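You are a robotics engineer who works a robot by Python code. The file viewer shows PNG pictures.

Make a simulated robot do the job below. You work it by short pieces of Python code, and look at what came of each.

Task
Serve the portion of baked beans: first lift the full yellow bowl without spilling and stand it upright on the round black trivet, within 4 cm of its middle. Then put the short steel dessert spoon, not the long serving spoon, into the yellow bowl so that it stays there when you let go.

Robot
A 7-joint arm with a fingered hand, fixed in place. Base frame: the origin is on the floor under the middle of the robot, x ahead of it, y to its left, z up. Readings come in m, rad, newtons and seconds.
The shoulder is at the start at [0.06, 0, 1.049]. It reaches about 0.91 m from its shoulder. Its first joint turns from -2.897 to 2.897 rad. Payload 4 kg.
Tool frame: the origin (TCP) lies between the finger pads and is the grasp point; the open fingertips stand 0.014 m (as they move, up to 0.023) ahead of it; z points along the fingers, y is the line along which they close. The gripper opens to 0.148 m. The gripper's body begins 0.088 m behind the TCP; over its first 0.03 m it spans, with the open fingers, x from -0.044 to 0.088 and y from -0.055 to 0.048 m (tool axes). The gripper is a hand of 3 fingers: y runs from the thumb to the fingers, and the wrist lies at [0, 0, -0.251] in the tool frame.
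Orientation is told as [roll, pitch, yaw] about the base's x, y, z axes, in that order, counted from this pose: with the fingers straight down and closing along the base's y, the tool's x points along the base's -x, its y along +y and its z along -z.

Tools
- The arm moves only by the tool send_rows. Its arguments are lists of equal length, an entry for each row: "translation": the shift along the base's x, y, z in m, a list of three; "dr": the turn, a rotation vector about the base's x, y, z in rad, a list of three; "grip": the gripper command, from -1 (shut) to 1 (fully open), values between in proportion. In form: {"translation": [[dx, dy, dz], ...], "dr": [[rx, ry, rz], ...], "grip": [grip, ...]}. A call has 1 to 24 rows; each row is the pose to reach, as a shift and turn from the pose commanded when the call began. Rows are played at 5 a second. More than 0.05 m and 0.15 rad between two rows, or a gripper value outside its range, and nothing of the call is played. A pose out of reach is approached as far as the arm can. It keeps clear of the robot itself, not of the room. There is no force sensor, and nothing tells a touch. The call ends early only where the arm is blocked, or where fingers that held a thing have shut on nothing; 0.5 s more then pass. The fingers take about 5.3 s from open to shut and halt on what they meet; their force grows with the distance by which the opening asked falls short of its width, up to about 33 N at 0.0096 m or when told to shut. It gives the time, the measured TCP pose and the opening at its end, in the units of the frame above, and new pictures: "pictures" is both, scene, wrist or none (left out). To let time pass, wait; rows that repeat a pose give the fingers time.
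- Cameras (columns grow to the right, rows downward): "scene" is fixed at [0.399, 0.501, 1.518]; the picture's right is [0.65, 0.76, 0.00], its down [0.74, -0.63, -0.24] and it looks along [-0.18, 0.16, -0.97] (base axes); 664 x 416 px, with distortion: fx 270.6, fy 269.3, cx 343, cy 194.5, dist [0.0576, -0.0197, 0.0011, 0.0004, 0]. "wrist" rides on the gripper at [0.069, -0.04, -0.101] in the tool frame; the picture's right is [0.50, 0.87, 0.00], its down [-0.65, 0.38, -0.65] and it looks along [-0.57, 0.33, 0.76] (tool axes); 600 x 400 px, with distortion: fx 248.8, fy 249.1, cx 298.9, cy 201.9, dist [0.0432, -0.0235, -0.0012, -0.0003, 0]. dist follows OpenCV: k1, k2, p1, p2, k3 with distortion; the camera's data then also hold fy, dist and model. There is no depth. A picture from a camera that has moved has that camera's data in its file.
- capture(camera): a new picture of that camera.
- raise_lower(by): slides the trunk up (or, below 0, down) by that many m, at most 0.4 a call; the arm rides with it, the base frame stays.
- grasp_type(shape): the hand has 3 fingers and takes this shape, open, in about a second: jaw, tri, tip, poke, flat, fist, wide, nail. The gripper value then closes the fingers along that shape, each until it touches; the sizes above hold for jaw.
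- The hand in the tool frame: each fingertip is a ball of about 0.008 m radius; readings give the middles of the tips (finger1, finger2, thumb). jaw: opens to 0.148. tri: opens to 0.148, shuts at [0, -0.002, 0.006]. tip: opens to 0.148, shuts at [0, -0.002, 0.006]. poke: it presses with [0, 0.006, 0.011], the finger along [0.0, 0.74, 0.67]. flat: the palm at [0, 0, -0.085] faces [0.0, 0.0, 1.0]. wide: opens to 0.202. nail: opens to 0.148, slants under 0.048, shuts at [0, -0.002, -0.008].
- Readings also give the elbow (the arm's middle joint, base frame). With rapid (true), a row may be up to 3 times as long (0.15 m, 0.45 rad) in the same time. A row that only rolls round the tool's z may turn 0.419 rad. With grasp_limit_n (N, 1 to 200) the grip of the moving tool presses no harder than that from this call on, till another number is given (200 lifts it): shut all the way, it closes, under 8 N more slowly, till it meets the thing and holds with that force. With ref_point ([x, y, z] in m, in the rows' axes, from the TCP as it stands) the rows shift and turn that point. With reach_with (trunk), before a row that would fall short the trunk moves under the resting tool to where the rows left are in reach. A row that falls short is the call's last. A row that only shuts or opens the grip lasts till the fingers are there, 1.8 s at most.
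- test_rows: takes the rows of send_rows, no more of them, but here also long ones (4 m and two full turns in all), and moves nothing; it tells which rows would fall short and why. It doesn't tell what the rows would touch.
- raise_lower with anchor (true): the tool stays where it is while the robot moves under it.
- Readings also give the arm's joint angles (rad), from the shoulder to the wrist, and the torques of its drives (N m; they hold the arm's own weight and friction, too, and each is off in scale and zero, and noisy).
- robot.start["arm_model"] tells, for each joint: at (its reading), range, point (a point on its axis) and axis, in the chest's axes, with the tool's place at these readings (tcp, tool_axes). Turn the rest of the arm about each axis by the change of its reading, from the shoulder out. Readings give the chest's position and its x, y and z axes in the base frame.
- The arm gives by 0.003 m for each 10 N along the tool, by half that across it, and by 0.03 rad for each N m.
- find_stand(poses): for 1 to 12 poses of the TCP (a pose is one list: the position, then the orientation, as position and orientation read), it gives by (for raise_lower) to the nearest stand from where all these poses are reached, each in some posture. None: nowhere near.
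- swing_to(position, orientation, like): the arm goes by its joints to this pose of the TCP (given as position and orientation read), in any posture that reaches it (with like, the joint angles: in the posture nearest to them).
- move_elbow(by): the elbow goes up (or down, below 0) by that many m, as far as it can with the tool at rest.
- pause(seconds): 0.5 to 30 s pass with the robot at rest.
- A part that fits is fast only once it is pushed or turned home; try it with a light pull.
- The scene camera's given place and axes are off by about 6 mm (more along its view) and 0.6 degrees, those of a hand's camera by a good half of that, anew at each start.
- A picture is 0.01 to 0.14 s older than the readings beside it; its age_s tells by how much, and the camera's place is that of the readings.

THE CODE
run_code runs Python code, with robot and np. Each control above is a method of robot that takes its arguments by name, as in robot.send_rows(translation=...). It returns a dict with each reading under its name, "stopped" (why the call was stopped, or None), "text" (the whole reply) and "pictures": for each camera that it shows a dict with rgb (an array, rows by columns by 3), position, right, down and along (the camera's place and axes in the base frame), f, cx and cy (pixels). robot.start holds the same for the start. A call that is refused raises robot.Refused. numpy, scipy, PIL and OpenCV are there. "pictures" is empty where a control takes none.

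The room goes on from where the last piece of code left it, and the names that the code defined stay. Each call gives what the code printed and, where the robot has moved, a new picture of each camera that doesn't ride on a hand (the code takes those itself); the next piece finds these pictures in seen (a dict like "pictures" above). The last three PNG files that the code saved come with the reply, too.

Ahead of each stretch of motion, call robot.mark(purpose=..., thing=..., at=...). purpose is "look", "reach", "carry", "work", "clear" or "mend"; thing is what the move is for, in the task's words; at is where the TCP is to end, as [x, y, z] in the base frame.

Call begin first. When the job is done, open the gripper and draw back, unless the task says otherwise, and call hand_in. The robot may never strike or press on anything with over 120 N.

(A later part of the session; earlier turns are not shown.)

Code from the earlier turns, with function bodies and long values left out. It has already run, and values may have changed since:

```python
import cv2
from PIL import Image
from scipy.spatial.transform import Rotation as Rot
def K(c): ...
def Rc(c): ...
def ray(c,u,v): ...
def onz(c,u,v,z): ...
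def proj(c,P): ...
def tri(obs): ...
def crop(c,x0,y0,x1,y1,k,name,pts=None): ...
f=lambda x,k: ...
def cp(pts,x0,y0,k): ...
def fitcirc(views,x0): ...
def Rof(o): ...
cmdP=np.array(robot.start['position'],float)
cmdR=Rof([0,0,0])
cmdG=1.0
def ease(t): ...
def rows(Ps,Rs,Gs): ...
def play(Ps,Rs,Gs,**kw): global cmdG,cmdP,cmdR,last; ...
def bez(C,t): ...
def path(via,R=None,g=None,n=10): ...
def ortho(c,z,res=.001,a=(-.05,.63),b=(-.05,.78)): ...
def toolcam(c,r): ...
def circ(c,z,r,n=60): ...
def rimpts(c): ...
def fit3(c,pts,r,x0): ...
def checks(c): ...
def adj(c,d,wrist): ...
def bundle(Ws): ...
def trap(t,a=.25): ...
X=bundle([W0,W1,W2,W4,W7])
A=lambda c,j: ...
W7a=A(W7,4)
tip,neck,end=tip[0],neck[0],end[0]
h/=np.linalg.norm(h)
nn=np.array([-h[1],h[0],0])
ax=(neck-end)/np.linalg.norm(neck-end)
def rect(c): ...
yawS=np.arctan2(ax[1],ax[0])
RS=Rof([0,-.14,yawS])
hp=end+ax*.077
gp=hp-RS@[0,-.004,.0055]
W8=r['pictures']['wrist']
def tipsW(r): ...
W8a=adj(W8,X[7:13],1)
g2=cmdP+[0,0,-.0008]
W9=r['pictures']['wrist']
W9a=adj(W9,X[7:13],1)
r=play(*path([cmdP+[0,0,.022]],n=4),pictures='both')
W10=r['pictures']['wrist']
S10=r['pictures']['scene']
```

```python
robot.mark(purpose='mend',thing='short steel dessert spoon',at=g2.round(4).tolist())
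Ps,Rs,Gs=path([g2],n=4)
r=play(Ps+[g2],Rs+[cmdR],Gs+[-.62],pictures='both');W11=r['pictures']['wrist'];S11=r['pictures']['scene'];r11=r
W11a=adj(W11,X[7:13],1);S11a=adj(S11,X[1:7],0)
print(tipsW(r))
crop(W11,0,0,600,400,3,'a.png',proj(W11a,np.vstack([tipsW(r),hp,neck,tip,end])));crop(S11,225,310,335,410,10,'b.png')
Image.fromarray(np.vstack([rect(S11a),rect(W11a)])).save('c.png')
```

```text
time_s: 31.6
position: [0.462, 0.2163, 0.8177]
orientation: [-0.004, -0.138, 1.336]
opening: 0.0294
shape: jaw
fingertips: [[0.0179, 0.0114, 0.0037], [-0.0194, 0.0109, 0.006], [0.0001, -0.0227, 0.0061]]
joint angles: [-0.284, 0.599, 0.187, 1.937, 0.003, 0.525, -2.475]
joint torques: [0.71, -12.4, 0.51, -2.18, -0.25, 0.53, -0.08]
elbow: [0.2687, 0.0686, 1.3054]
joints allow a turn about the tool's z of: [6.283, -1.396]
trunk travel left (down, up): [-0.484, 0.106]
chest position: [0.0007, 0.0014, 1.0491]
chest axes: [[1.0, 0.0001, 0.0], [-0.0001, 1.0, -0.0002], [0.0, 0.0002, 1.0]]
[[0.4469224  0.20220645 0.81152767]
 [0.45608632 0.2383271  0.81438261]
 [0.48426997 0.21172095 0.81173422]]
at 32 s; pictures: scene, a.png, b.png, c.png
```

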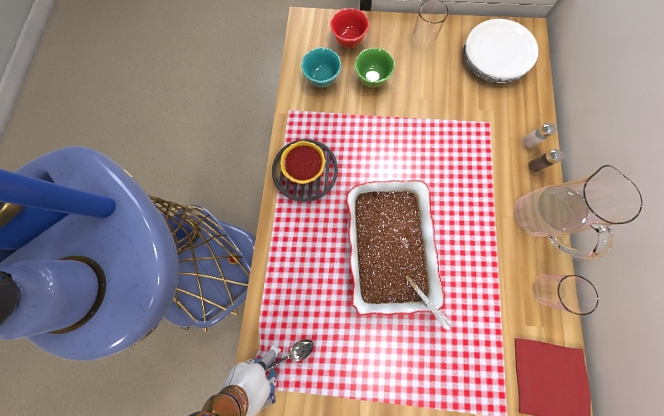

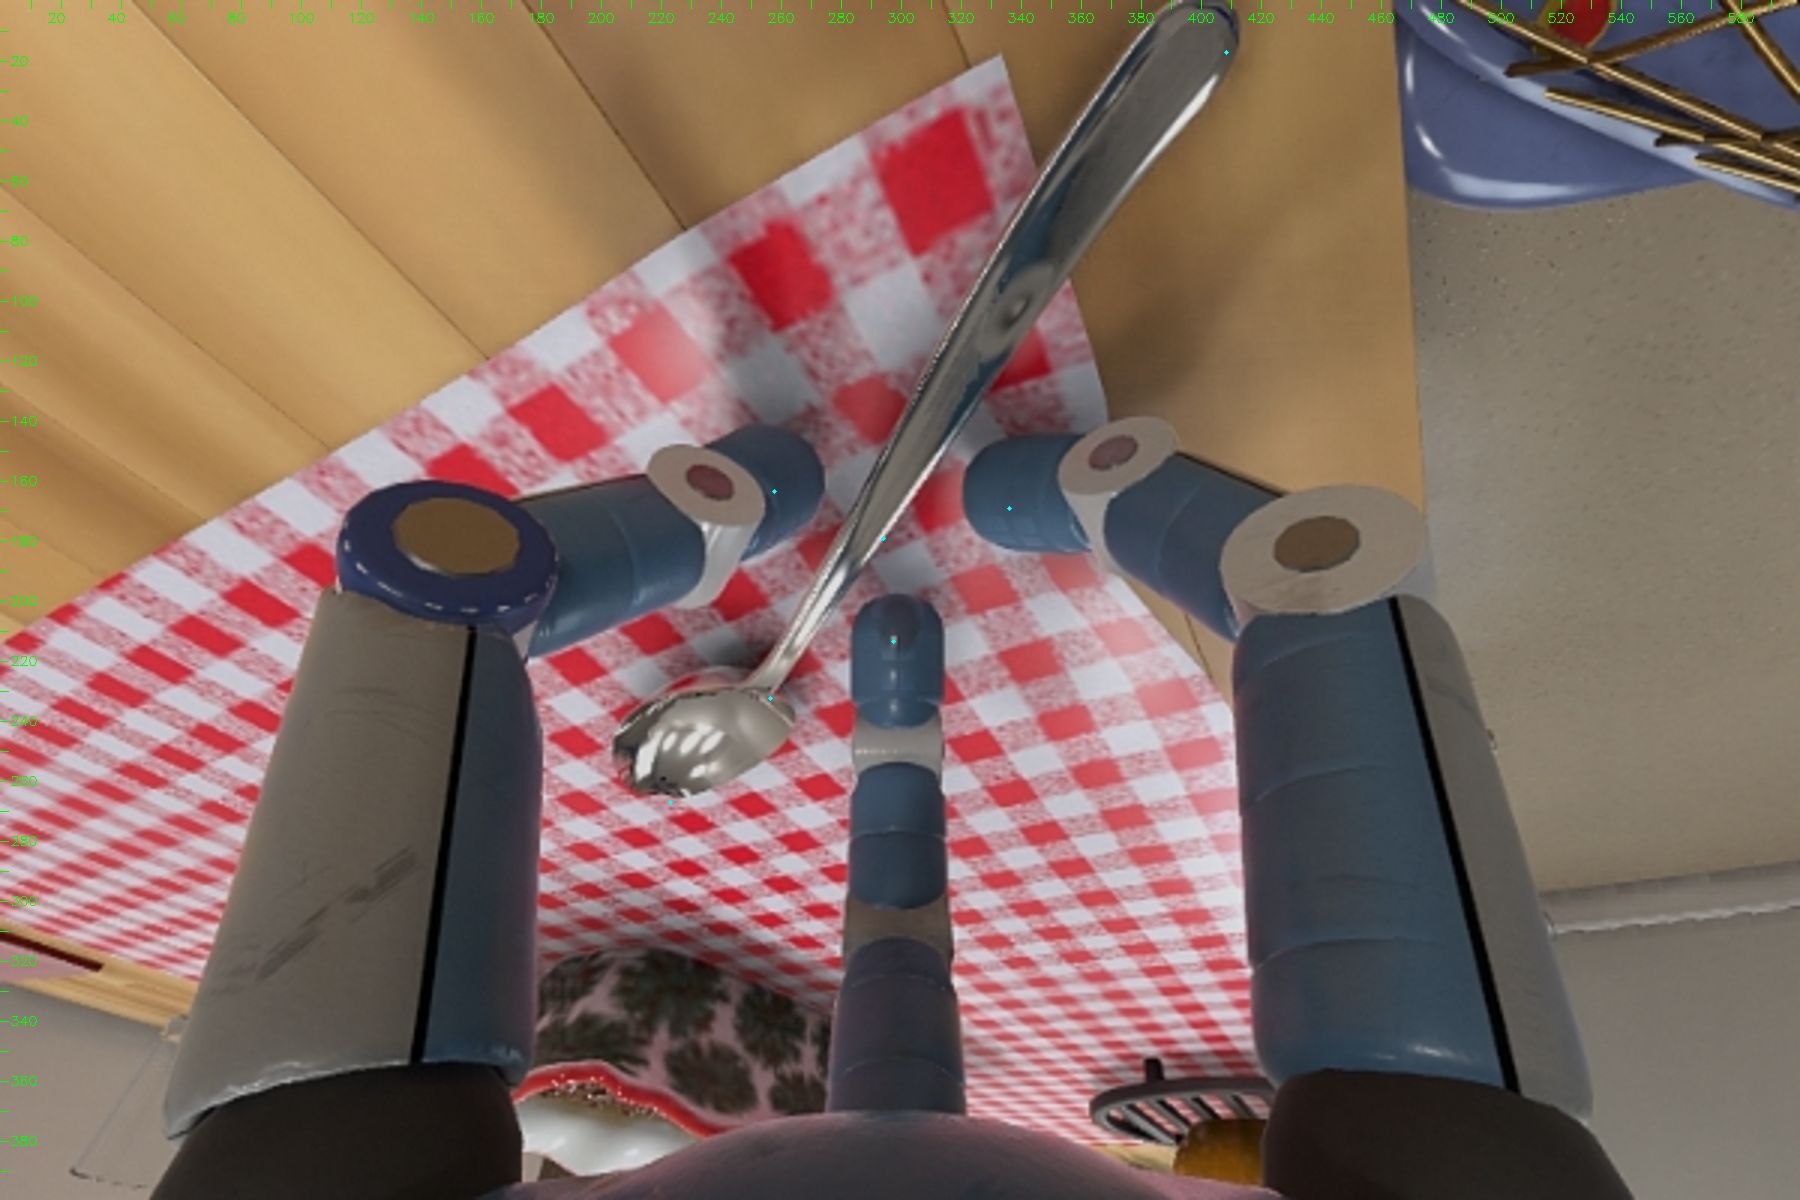

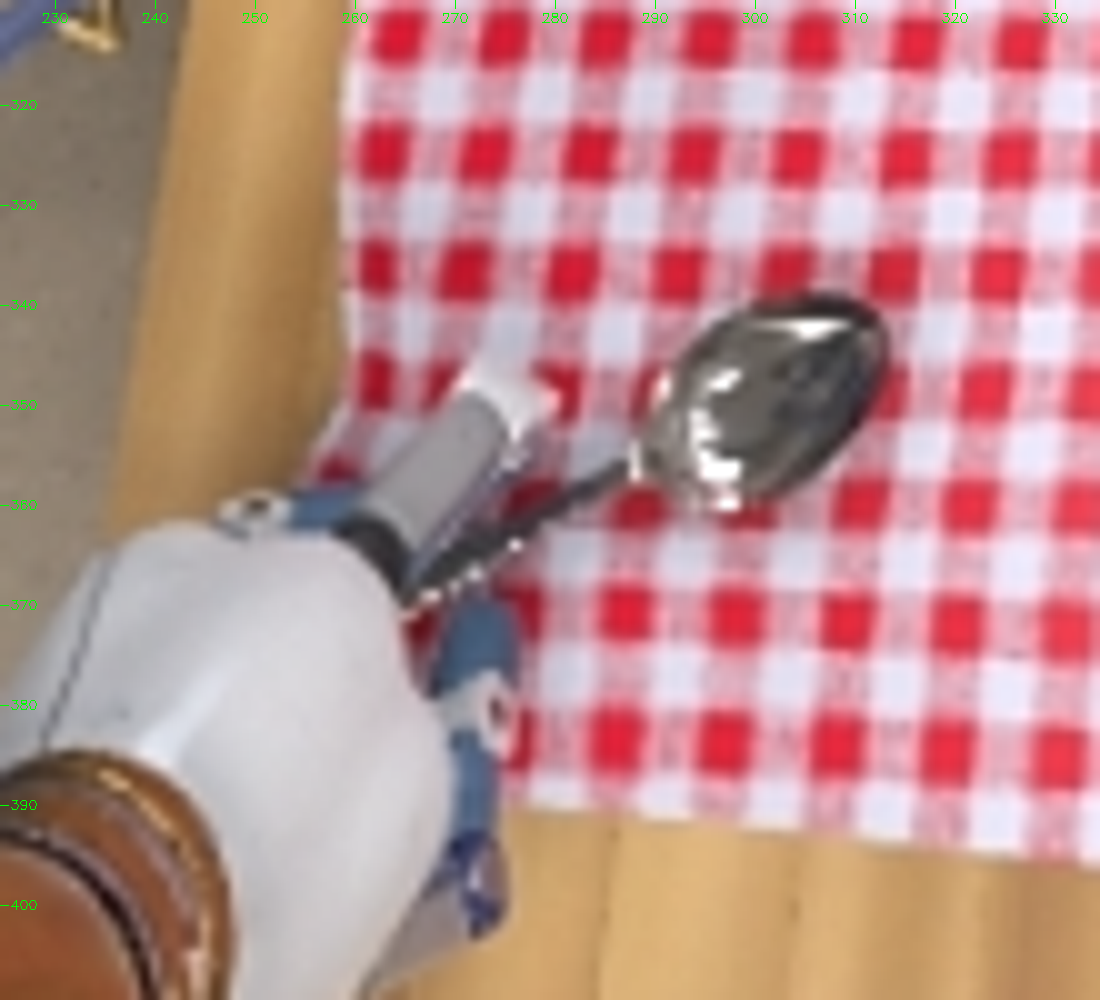

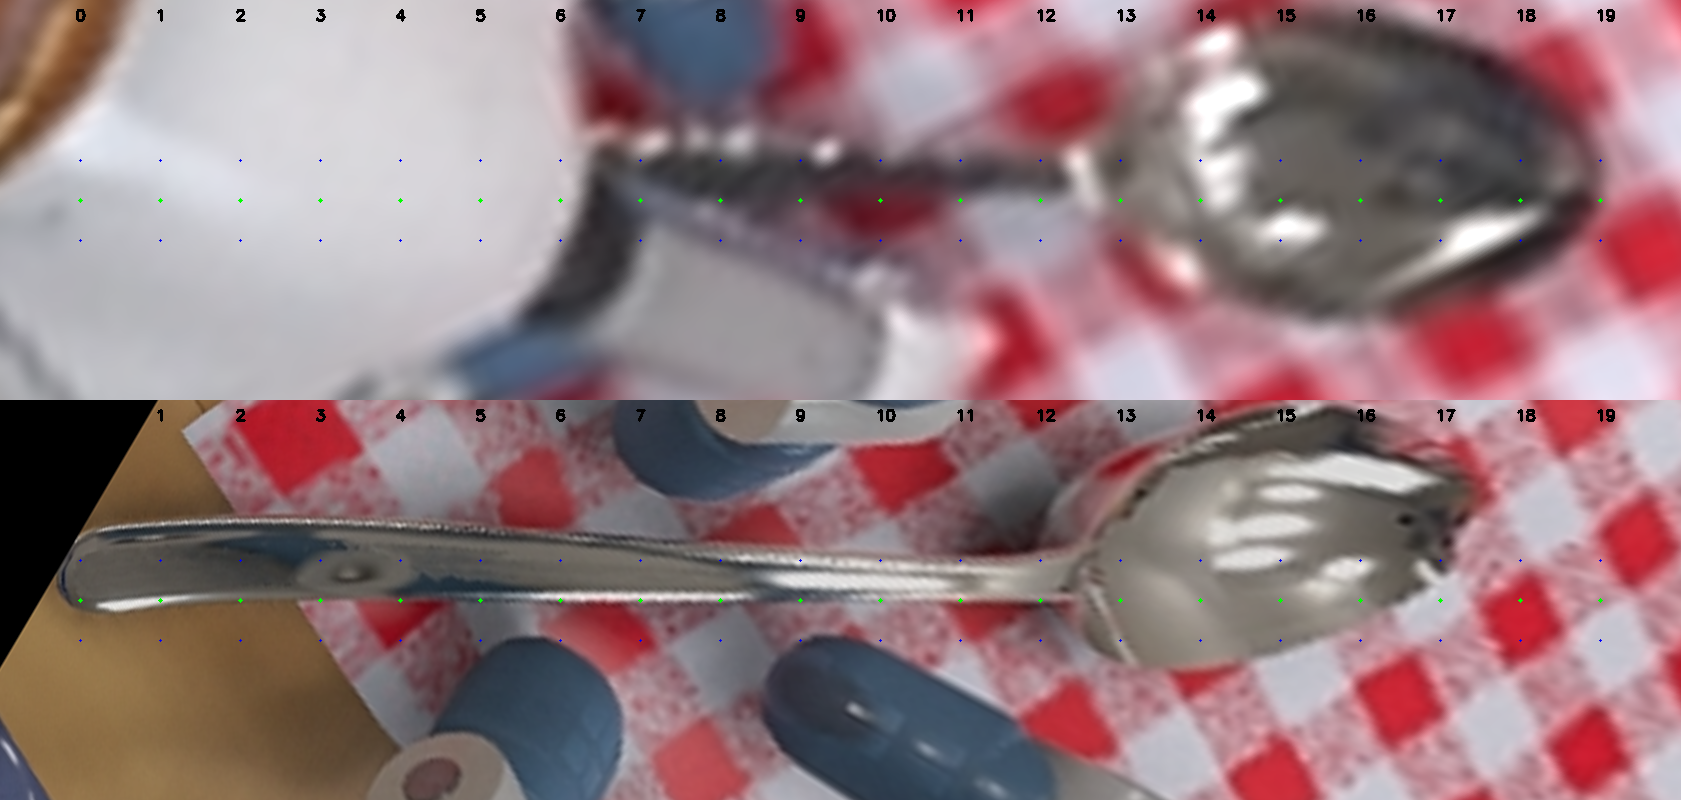

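```python
e9=onz(W9a,*cp([(1183,32)],0,0,3)[0],.8065); n9=onz(W9a,*cp([(768,718)],0,0,3)[0],.8175)
print(np.linalg.norm(n9-e9),np.linalg.norm(neck-end))
a9=(n9-e9)/np.linalg.norm(n9-e9);v=W9a['position']-e9;v-=a9*(v@a9);v/=np.linalg.norm(v);u9=np.cross(v,a9)
s,t=np.meshgrid(np.arange(-.01,.24,.000125),np.arange(.02,-.03,-.000125))
uv=proj(W9a,e9+s.reshape(-1,1)*a9+t.reshape(-1,1)*u9).astype('f')
im=cv2.remap(W9['rgb'],uv[:,0].reshape(s.shape),uv[:,1].reshape(s.shape),cv2.INTER_CUBIC)
for k in range(24):
    cv2.putText(im,str(k),(75+80*k,20),0,.5,(0,0,0),2)
    for d in range(0,400,40): cv2.circle(im,(80+80*k,d),3 if d==160 else 1,(0,255,0),-1)
Image.fromarray(im).save('p.png')
```

```text
0.13012831489775945 0.12568632241637537
at 32 s; pictures: p.png
```

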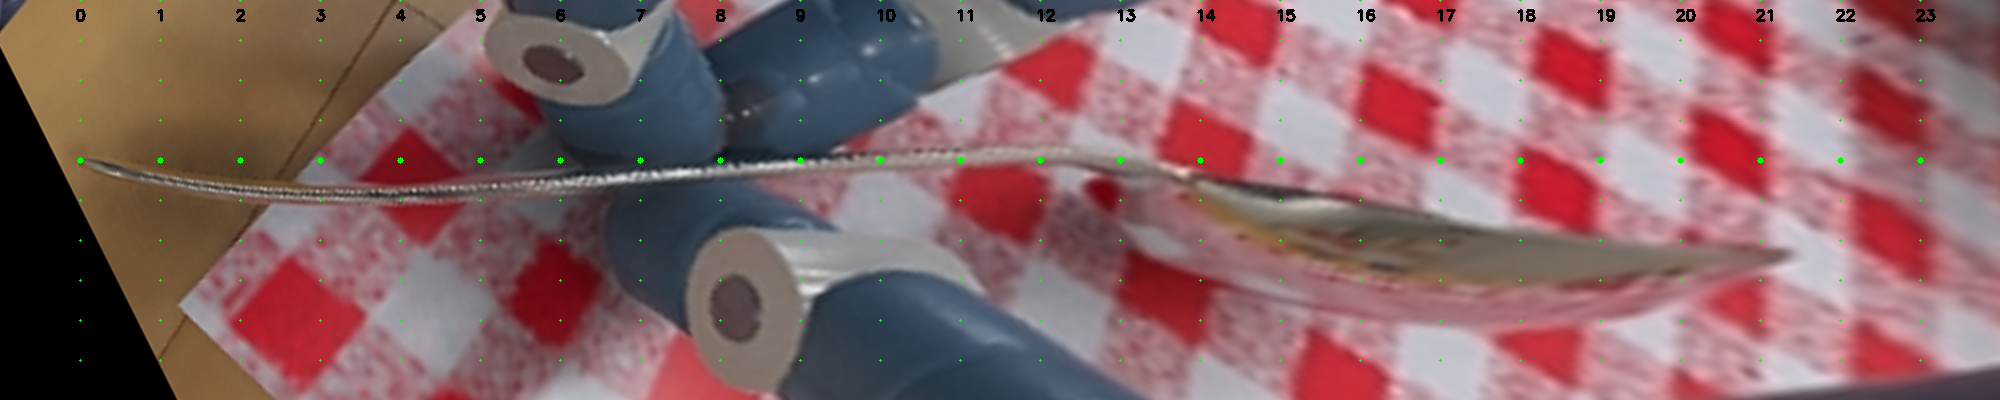

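```python
sh=-.0037*nn-.0025*h
hp=end+sh+ax*.111;hp[2]=.8166
gp=hp-RS@[0,-.0032,.0057]
print(gp)
robot.mark(purpose='mend',thing='short steel dessert spoon',at=gp.round(4).tolist())
r=play(*path([cmdP+[0,0,.007],gp],RS,-.68,n=5),pictures='wrist');W12=r['pictures']['wrist'];r12=r
print(tipsW(r))
W12a=adj(W12,X[7:13],1)
crop(W12,150,80,450,300,5,'a.png',proj(W12a,np.vstack([tipsW(r),hp,neck+sh,tip+sh])))
```

```text
[0.47219224 0.24536158 0.82224423]
time_s: 33.1
position: [0.4713, 0.2452, 0.8223]
orientation: [-0.002, -0.137, 1.337]
opening: 0.0233
shape: jaw
fingertips: [[0.0182, 0.0095, 0.0061], [-0.0164, 0.0097, 0.0062], [0.0, -0.021, 0.0063]]
joint angles: [-0.363, 0.628, 0.155, 1.847, 0.019, 0.581, -2.438]
joint torques: [0.8, -14.59, 1.03, -3.57, -0.06, -0.1, -0.1]
elbow: [0.272, 0.0854, 1.2974]
joints allow a turn about the tool's z of: [6.283, -1.396]
trunk travel left (down, up): [-0.484, 0.106]
chest position: [0.0008, 0.0014, 1.0488]
chest axes: [[1.0, 0.0, -0.0001], [0.0, 1.0, -0.0002], [0.0001, 0.0002, 1.0]]
[[0.45808702 0.23067204 0.81375274]
 [0.46583659 0.26407496 0.81837867]
 [0.49193889 0.24116339 0.81610065]]
at 33 s; pictures: scene, a.png
```

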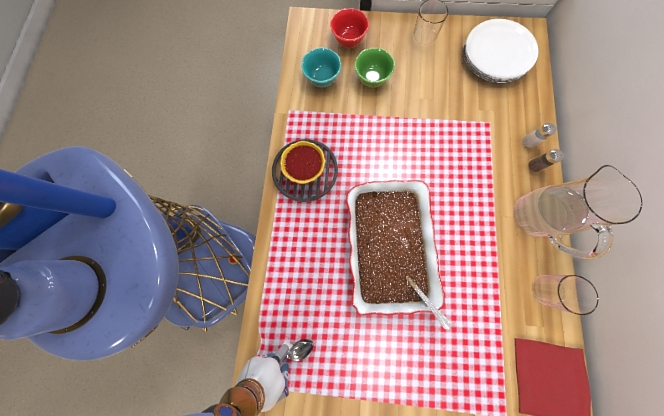

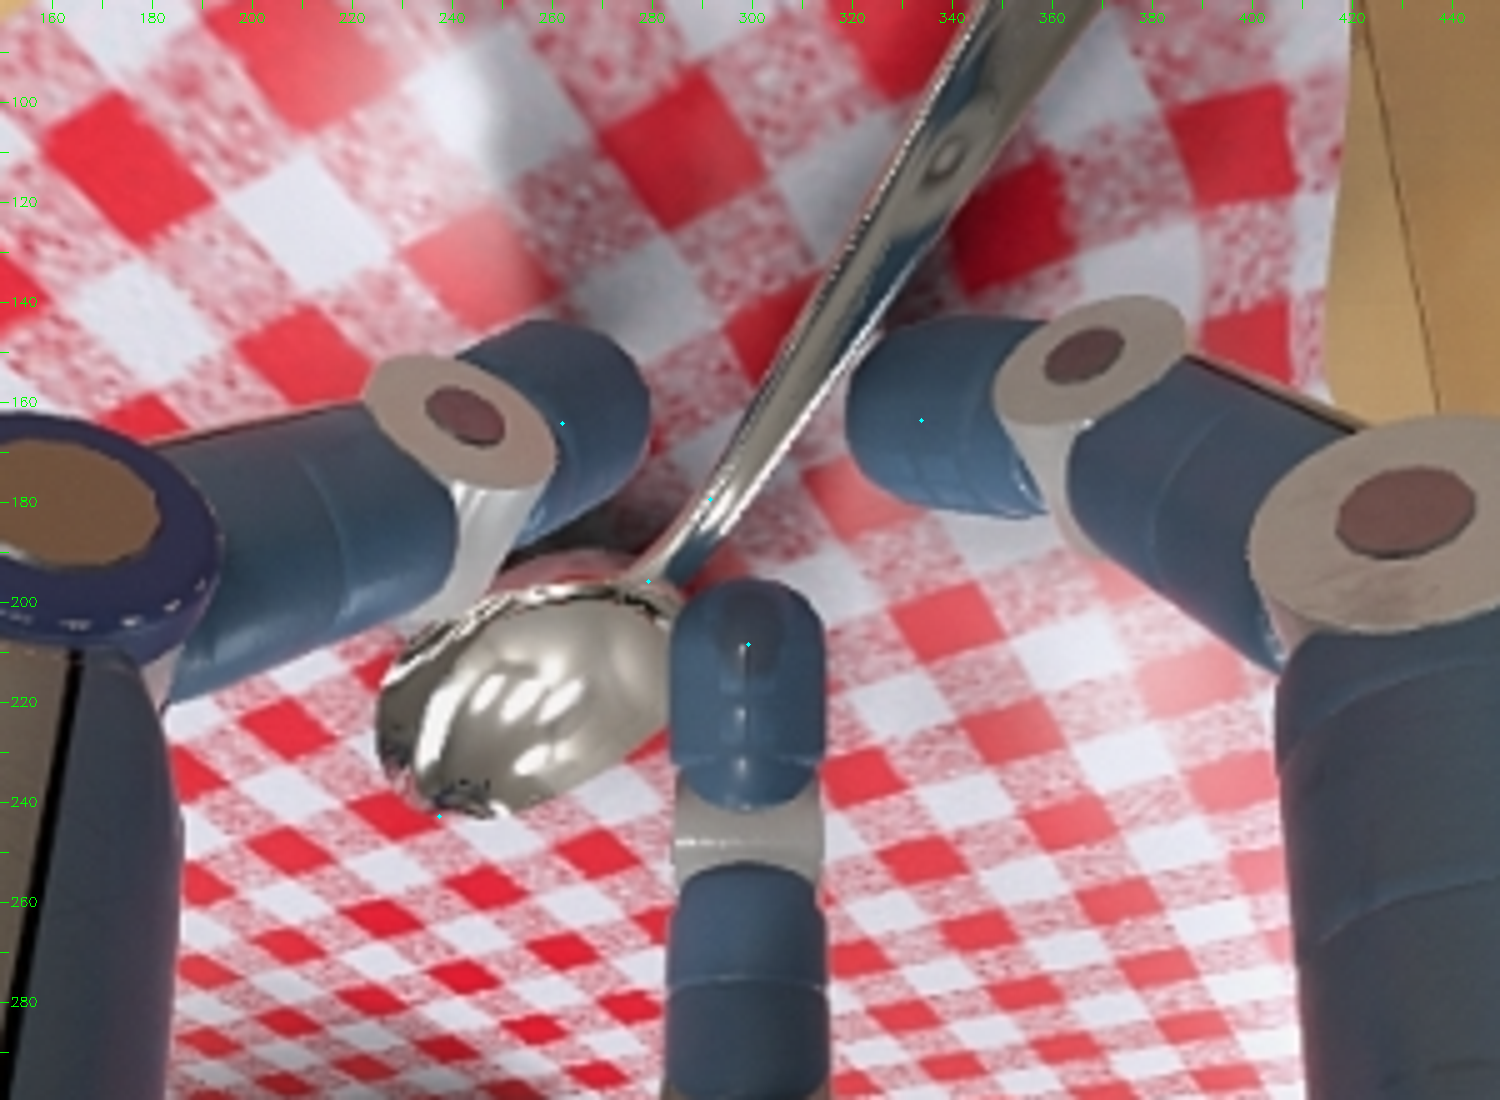

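```python
robot.mark(purpose='reach',thing='short steel dessert spoon',at=gp.round(4).tolist())
r=play([cmdP],[cmdR],[-1],grasp_limit_n=5,pictures='both');W13=r['pictures']['wrist'];S13=r['pictures']['scene'];r13=r
print(tipsW(r))
W13a=adj(W13,X[7:13],1)
crop(W13,150,0,450,300,4,'a.png',proj(W13a,np.vstack([tipsW(r),hp,neck+sh,tip+sh])));crop(S13,225,310,335,410,8,'b.png')
```

```text
time_s: 34.9
position: [0.4714, 0.245, 0.8223]
orientation: [-0.002, -0.137, 1.338]
opening: 0.0062
shape: jaw
fingertips: [[0.0078, 0.0057, 0.0049], [-0.0051, 0.0044, 0.0052], [0.0001, -0.0123, 0.0062]]
joint angles: [-0.361, 0.628, 0.157, 1.848, 0.019, 0.579, -2.438]
joint torques: [0.26, -14.86, 1.01, -4.23, -0.06, 0.0, -0.05]
elbow: [0.2704, 0.086, 1.2975]
joints allow a turn about the tool's z of: [6.283, -1.396]
trunk travel left (down, up): [-0.484, 0.106]
chest position: [0.0008, 0.0013, 1.0488]
chest axes: [[1.0, 0.0, -0.0001], [0.0, 1.0, -0.0001], [0.0001, 0.0001, 1.0]]
[[0.46423545 0.2394469  0.81636937]
 [0.46845847 0.25162079 0.81783653]
 [0.48355196 0.24288379 0.81616882]]
at 35 s; pictures: scene, a.png, b.png
```

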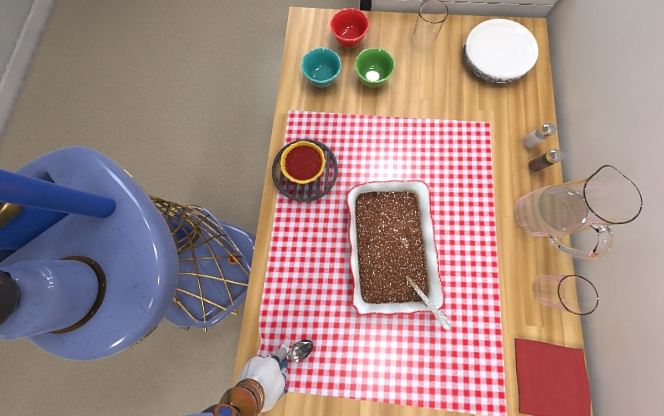

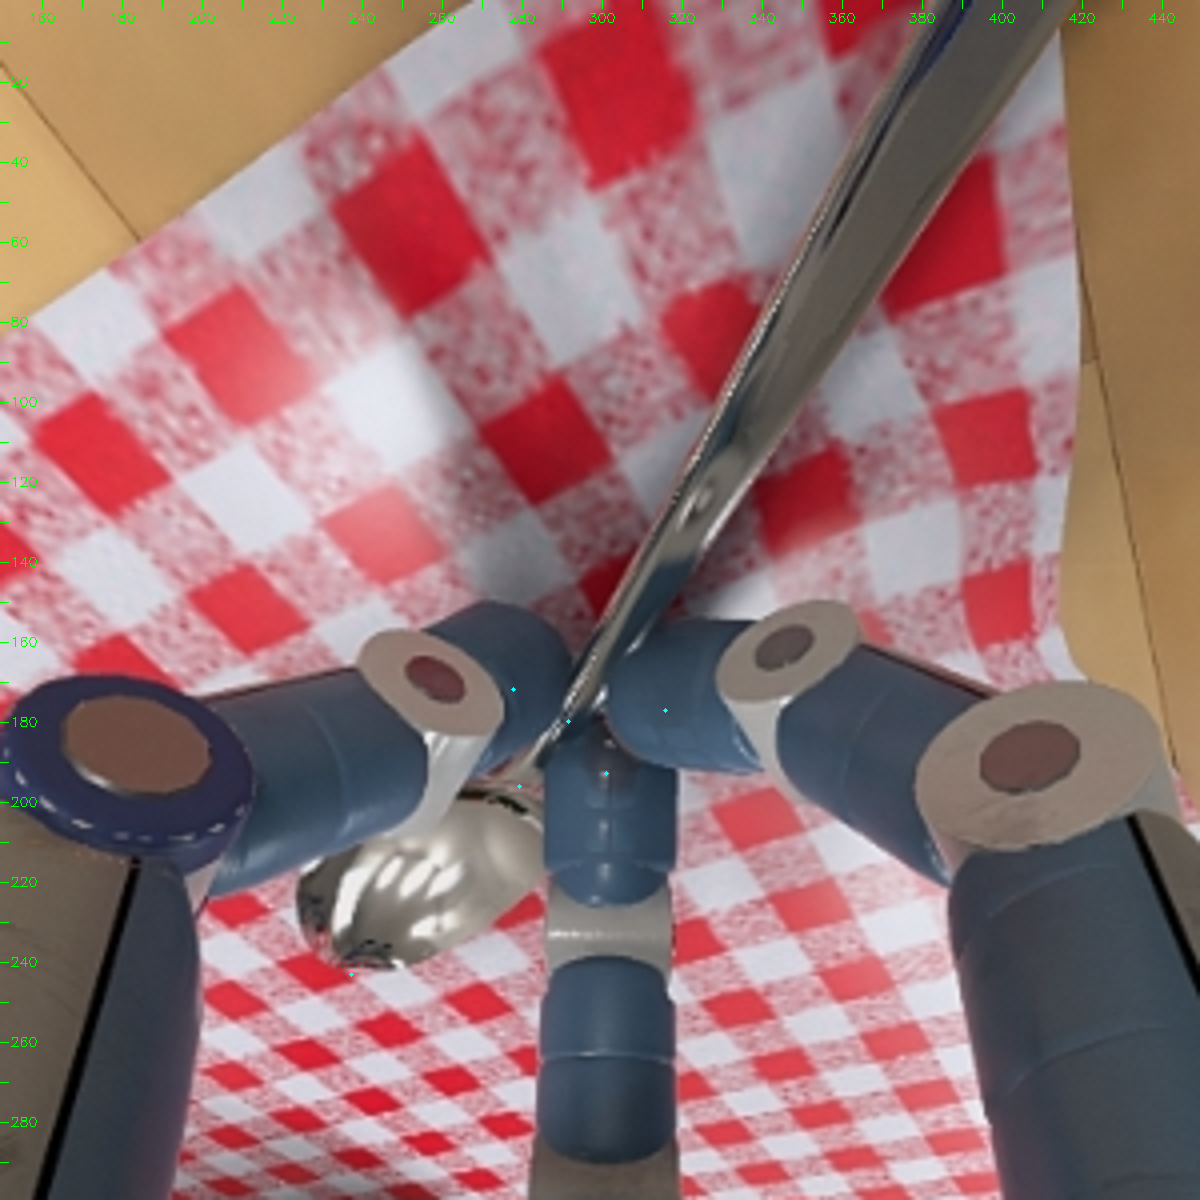

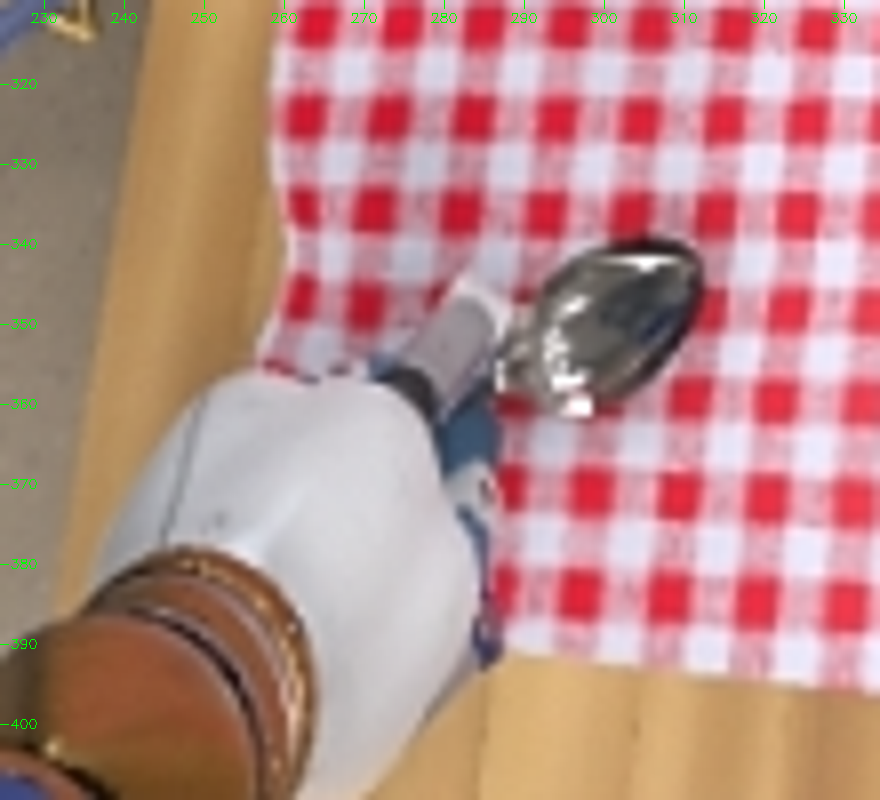

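```python
robot.mark(purpose='carry',thing='short steel dessert spoon',at=(cmdP+[0,0,.03]).round(4).tolist())
r=play(*path([cmdP+[0,0,.03]],n=5),pictures='both');W14=r['pictures']['wrist'];S14=r['pictures']['scene'];r14=r
W14a=adj(W14,X[7:13],1)
crop(W14,150,0,450,300,4,'a.png');crop(S14,225,310,335,410,8,'b.png')
```

```text
time_s: 36.5
position: [0.4721, 0.2452, 0.8524]
orientation: [-0.002, -0.137, 1.338]
opening: 0.0003
shape: jaw
fingertips: [[0.0077, 0.0036, 0.006], [-0.0045, 0.0036, 0.0057], [0.0001, -0.008, 0.0049]]
joint angles: [-0.351, 0.567, 0.169, 1.834, 0.019, 0.653, -2.433]
joint torques: [0.21, -14.6, 0.92, -4.5, -0.02, 0.01, -0.08]
elbow: [0.2527, 0.0809, 1.3132]
joints allow a turn about the tool's z of: [6.283, -1.396]
trunk travel left (down, up): [-0.484, 0.106]
chest position: [0.0008, 0.0013, 1.0488]
chest axes: [[1.0, 0.0, -0.0001], [0.0, 1.0, -0.0001], [0.0001, 0.0001, 1.0]]
at 37 s; pictures: scene, a.png, b.png
```

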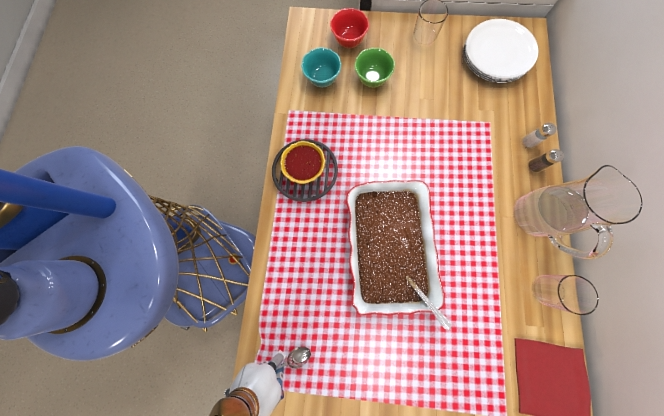

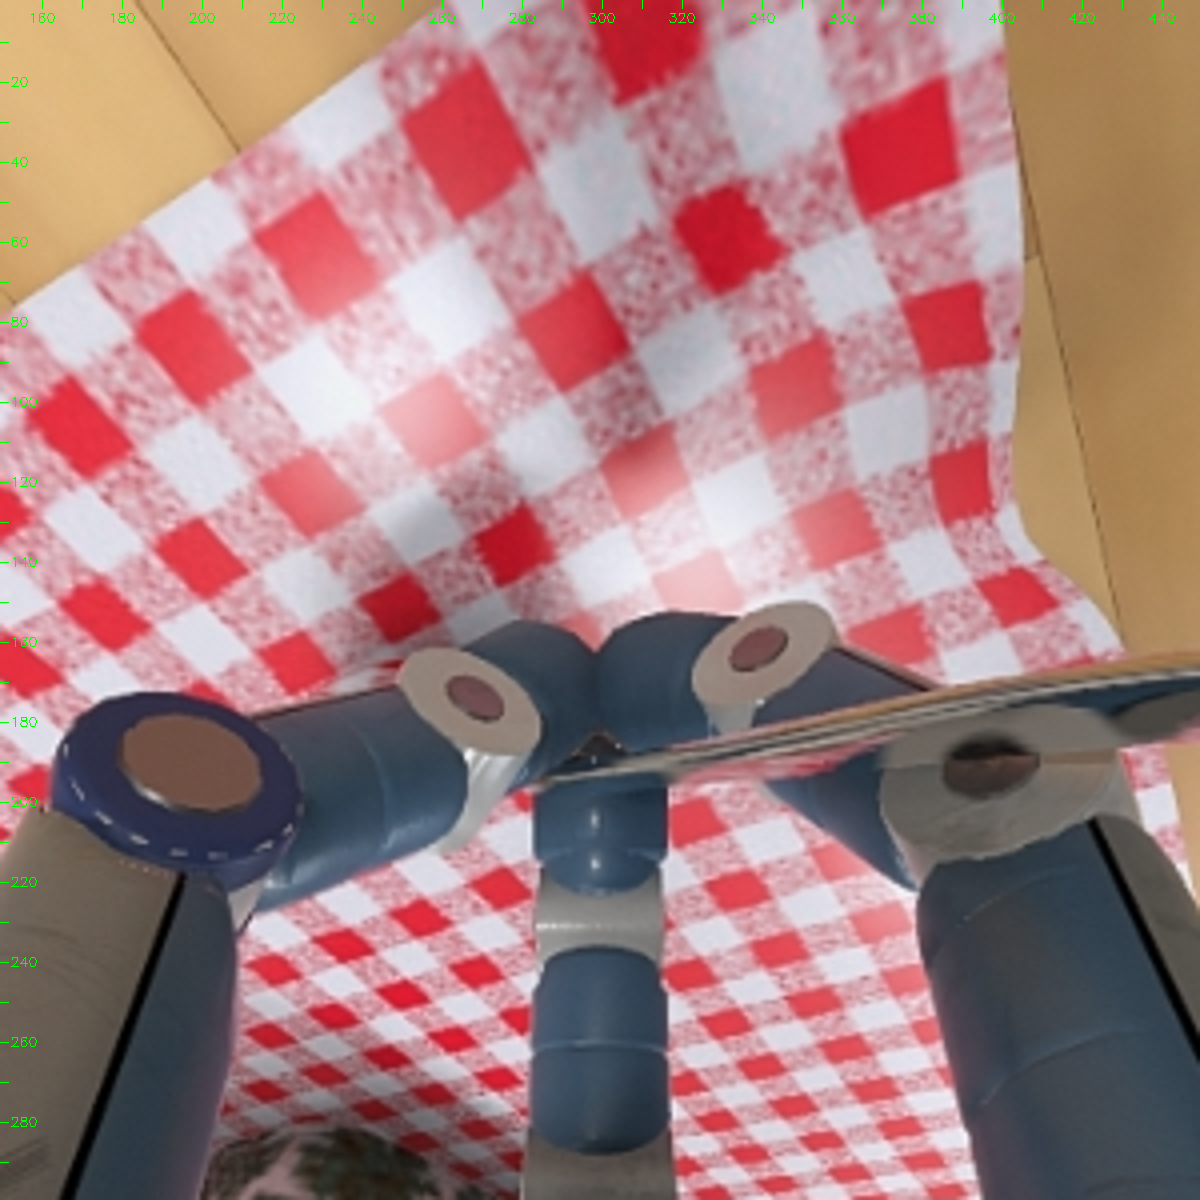

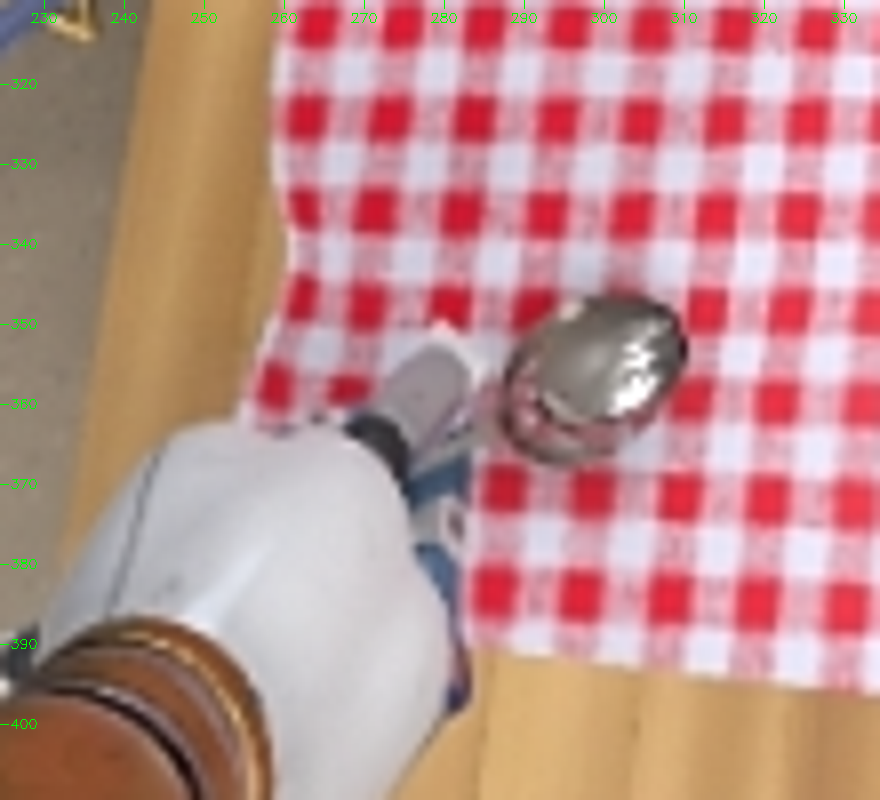

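```python
g3=gp-.004*h-[0,0,.001]
robot.mark(purpose='mend',thing='short steel dessert spoon',at=g3.round(4).tolist())
Ps,Rs,Gs=path([g3],n=5)
r=play(Ps+[g3],Rs+[cmdR],Gs+[-.62],pictures='both');W15=r['pictures']['wrist'];S15=r['pictures']['scene'];r15=r
W15a=adj(W15,X[7:13],1);S15a=adj(S15,X[1:7],0)
crop(W15,150,0,450,300,4,'a.png')
Image.fromarray(np.vstack([rect(S15a),rect(W15a)])).save('c.png')
def Rtri(head,al): return Rot.from_euler('z',head).as_matrix()@Rot.from_euler('y',-al).as_matrix()@Rof([0,0,np.radians(-150)])
for al in (45,50,55):
    RT=Rtri(yawS,np.radians(al))
    print(al,RT@[.866,.5,0],RT[:,2],RT@[.069,-.04,-.101])
    print(robot.test_rows(**rows([cmdP+[0,0,.04],cmdP+[0,0,.04],cmdP],[cmdR,RT,RT],[cmdG]*3))['text'])
```

```text
time_s: 38.5
position: [0.4719, 0.241, 0.8214]
orientation: [-0.002, -0.137, 1.338]
opening: 0.0272
shape: jaw
fingertips: [[0.019, 0.0113, 0.0062], [-0.0188, 0.0114, 0.0059], [-0.0005, -0.0216, 0.0063]]
joint angles: [-0.342, 0.625, 0.169, 1.857, 0.007, 0.574, -2.438]
joint torques: [0.33, -14.37, 1.36, -3.88, -0.01, 0.0, -0.02]
elbow: [0.2733, 0.0816, 1.3009]
joints allow a turn about the tool's z of: [6.283, -1.396]
trunk travel left (down, up): [-0.484, 0.106]
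chest position: [0.0008, 0.0013, 1.0488]
chest axes: [[1.0, 0.0, -0.0001], [0.0, 1.0, -0.0001], [0.0001, 0.0001, 1.0]]
45 [0.1650912  0.68754847 0.70709122] [ 0.16508248  0.68756656 -0.70710678] [-0.07734072 -0.0259677   0.09952935]
every row is in reach
fingertips at the last pose, as now bent (base frame): [[0.476, 0.261, 0.833], [0.489, 0.234, 0.809], [0.452, 0.243, 0.809]]
50 [0.15007546 0.62500807 0.76602759] [ 0.17884218  0.74487554 -0.64278761] [-0.07932743 -0.03424231  0.09537622]
every row is in reach
fingertips at the last pose, as now bent (base frame): [[0.476, 0.26, 0.834], [0.49, 0.235, 0.809], [0.453, 0.244, 0.809]]
55 [0.13391764 0.55771096 0.81913402] [ 0.19124078  0.79651556 -0.57357644] [-0.08122207 -0.04213345  0.09049723]
every row is in reach
fingertips at the last pose, as now bent (base frame): [[0.476, 0.259, 0.836], [0.49, 0.236, 0.809], [0.453, 0.245, 0.809]]
at 39 s; pictures: scene, a.png, c.png
```

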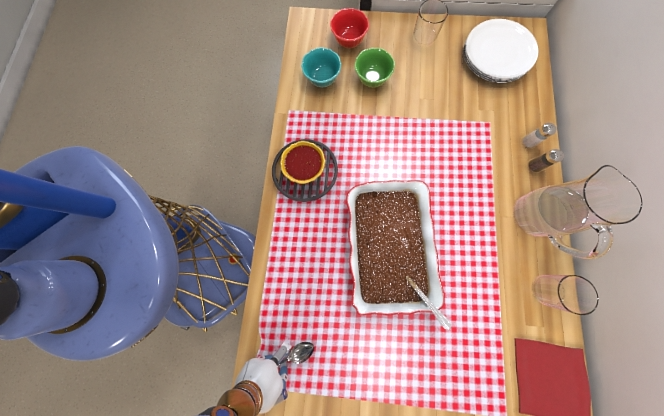

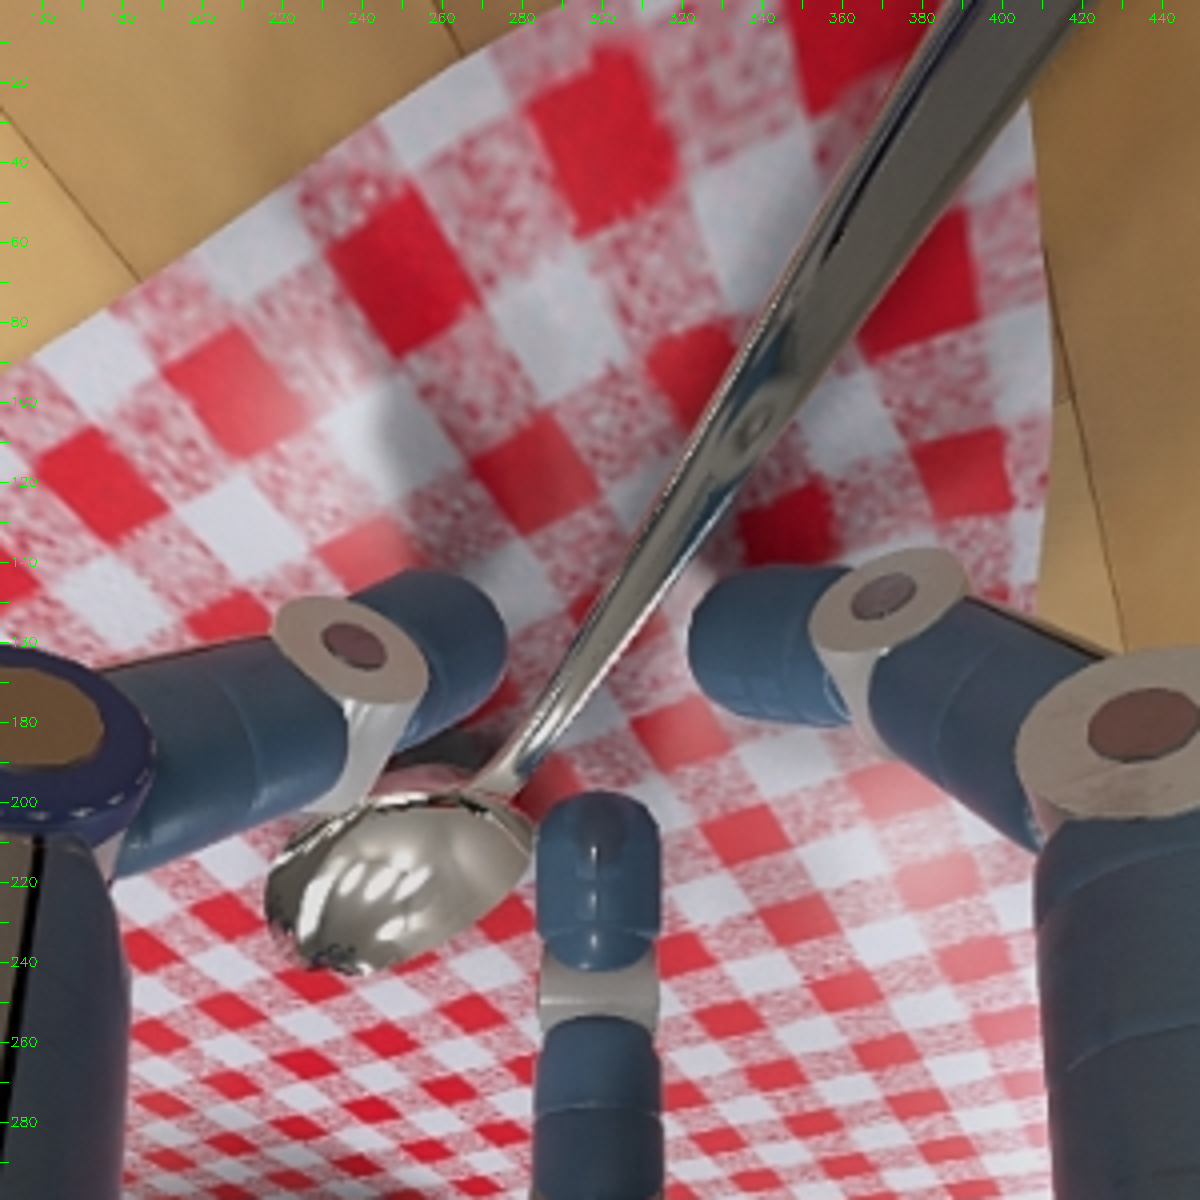

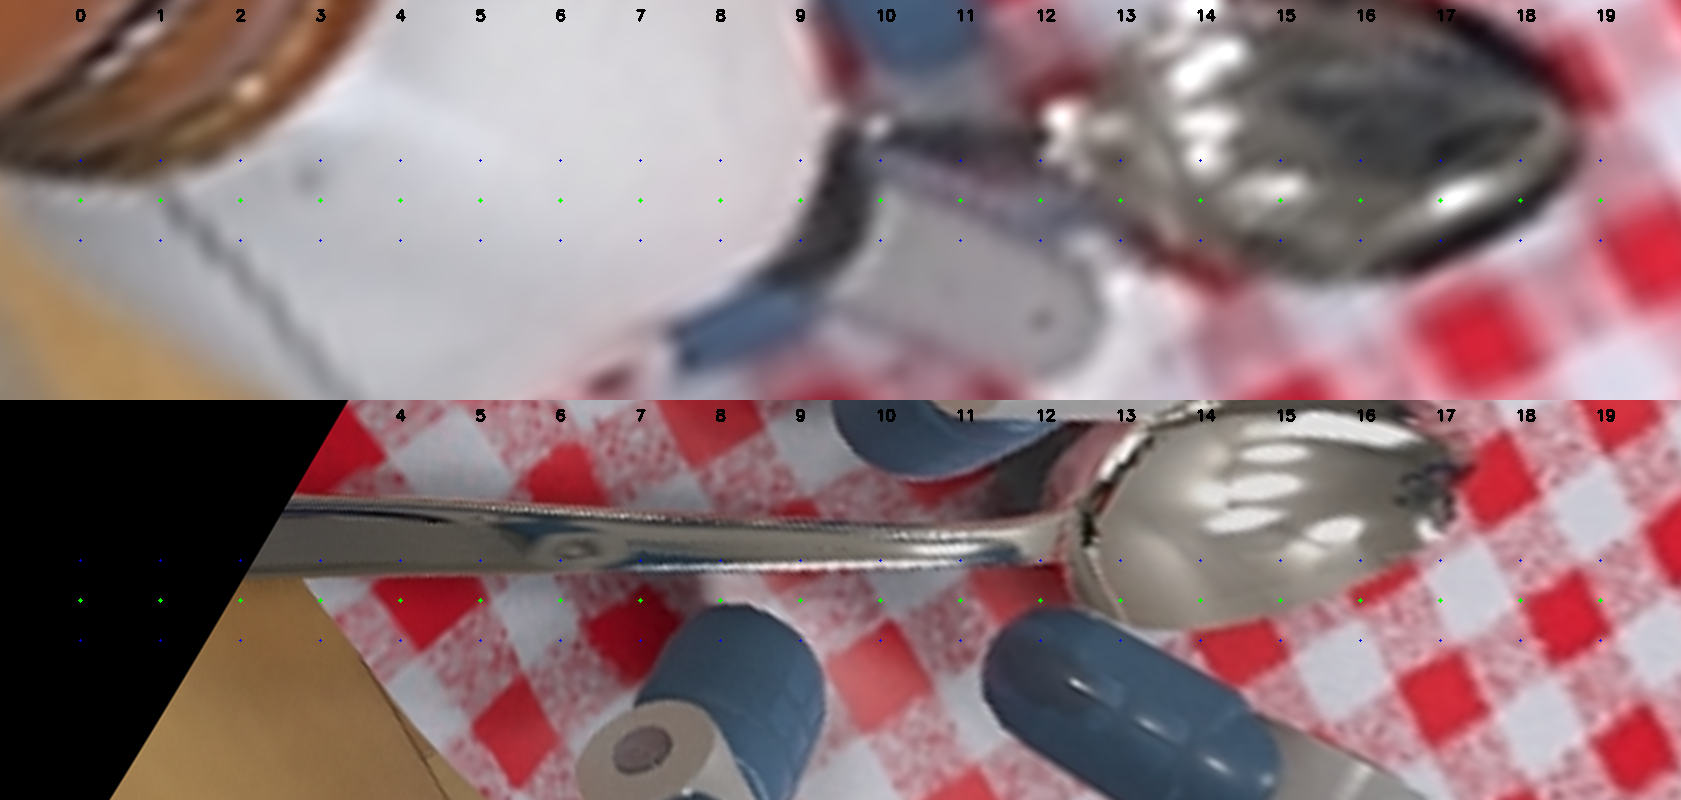

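```python
hd=yawS-.0125; hh=np.array([np.cos(hd),np.sin(hd),0]); hn=np.array([-hh[1],hh[0],0])
al=np.radians(52);RT=Rtri(hd,al);uu=RT@[.866,.5,0]
low=end+ax*(.106-.0045)-.0073*nn;low[2]=.8107
gT=low+.0085*uu-.006*RT[:,2]
hov=gT+[0,0,.022];print(gT)
n=24
Ps=[bez([cmdP,cmdP+[0,0,.06],cmdP+[0,0,.045],hov+[0,0,.012],hov+[0,0,.012],hov],trap((i+1)/n,.05)) for i in range(n)]
rv=Rot.from_matrix(RT@cmdR.T).as_rotvec();print(rv,np.linalg.norm(rv))
Rs=[Rot.from_rotvec(rv*trap((i-1)/(n-2),.15)).as_matrix()@cmdR for i in range(n)]
Gs=[-.62-.13*min(max((i-4)/4,0),1) for i in range(n)]
print(np.round(Ps,3)[:6])
t=robot.test_rows(**rows(Ps,Rs,Gs));print(t['text'])
if 'every row is in reach' in t['text']:
    robot.mark(purpose='mend',thing='short steel dessert spoon',at=gT.round(4).tolist())
    r=play(Ps,Rs,Gs,pictures='both');W16=r['pictures']['wrist'];S16=r['pictures']['scene'];r16=r
    W16a=adj(W16,X[7:13],1);print(tipsW(r))
    prof=[(0,.0035),(.02,.0012),(.05,.0045),(.077,.0096),(.095,.0127),(.106,.0141),(.12,.0159),(.19,.013)]
    spn=np.array([np.r_[(low+hh*(s-.106))[:2],.802+z] for s,z in prof])
    crop(W16,0,0,600,400,3,'a.png',proj(W16a,np.vstack([tipsW(r),spn])))
```

```text
[0.47751395 0.2382276  0.82109191]
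[ 0.57579946  1.22354255 -2.29951442] 2.6676521433237137
[[0.471 0.241 0.826]
 [0.471 0.241 0.837]
 [0.471 0.241 0.845]
 [0.471 0.241 0.852]
 [0.472 0.241 0.856]
 [0.472 0.241 0.86 ]]
every row is in reach
fingertips at the last pose, as now bent (base frame): [[0.482, 0.256, 0.857], [0.496, 0.232, 0.831], [0.459, 0.241, 0.831]]
time_s: 43.6
position: [0.4783, 0.238, 0.8428]
orientation: [0.562, 0.752, -1.072]
opening: 0.0188
shape: jaw
fingertips: [[0.0149, 0.0089, 0.0056], [-0.0154, 0.0075, 0.0062], [0.0001, -0.0175, 0.0061]]
joint angles: [0.145, 0.684, 0.311, 2.157, 1.593, 0.653, -1.686]
joint torques: [0.19, -12.88, 1.83, -2.48, 0.04, 0.89, -0.03]
elbow: [0.2994, -0.0223, 1.2899]
joints allow a turn about the tool's z of: [4.712, -1.222]
trunk travel left (down, up): [-0.484, 0.106]
chest position: [0.0008, 0.0012, 1.0489]
chest axes: [[1.0, 0.0, -0.0001], [0.0, 1.0, 0.0], [0.0001, 0.0, 1.0]]
[[0.48232981 0.25258376 0.85298109]
 [0.4917463  0.23348946 0.8313675 ]
 [0.46338147 0.24122568 0.83228799]]
at 44 s; pictures: scene, a.png
```

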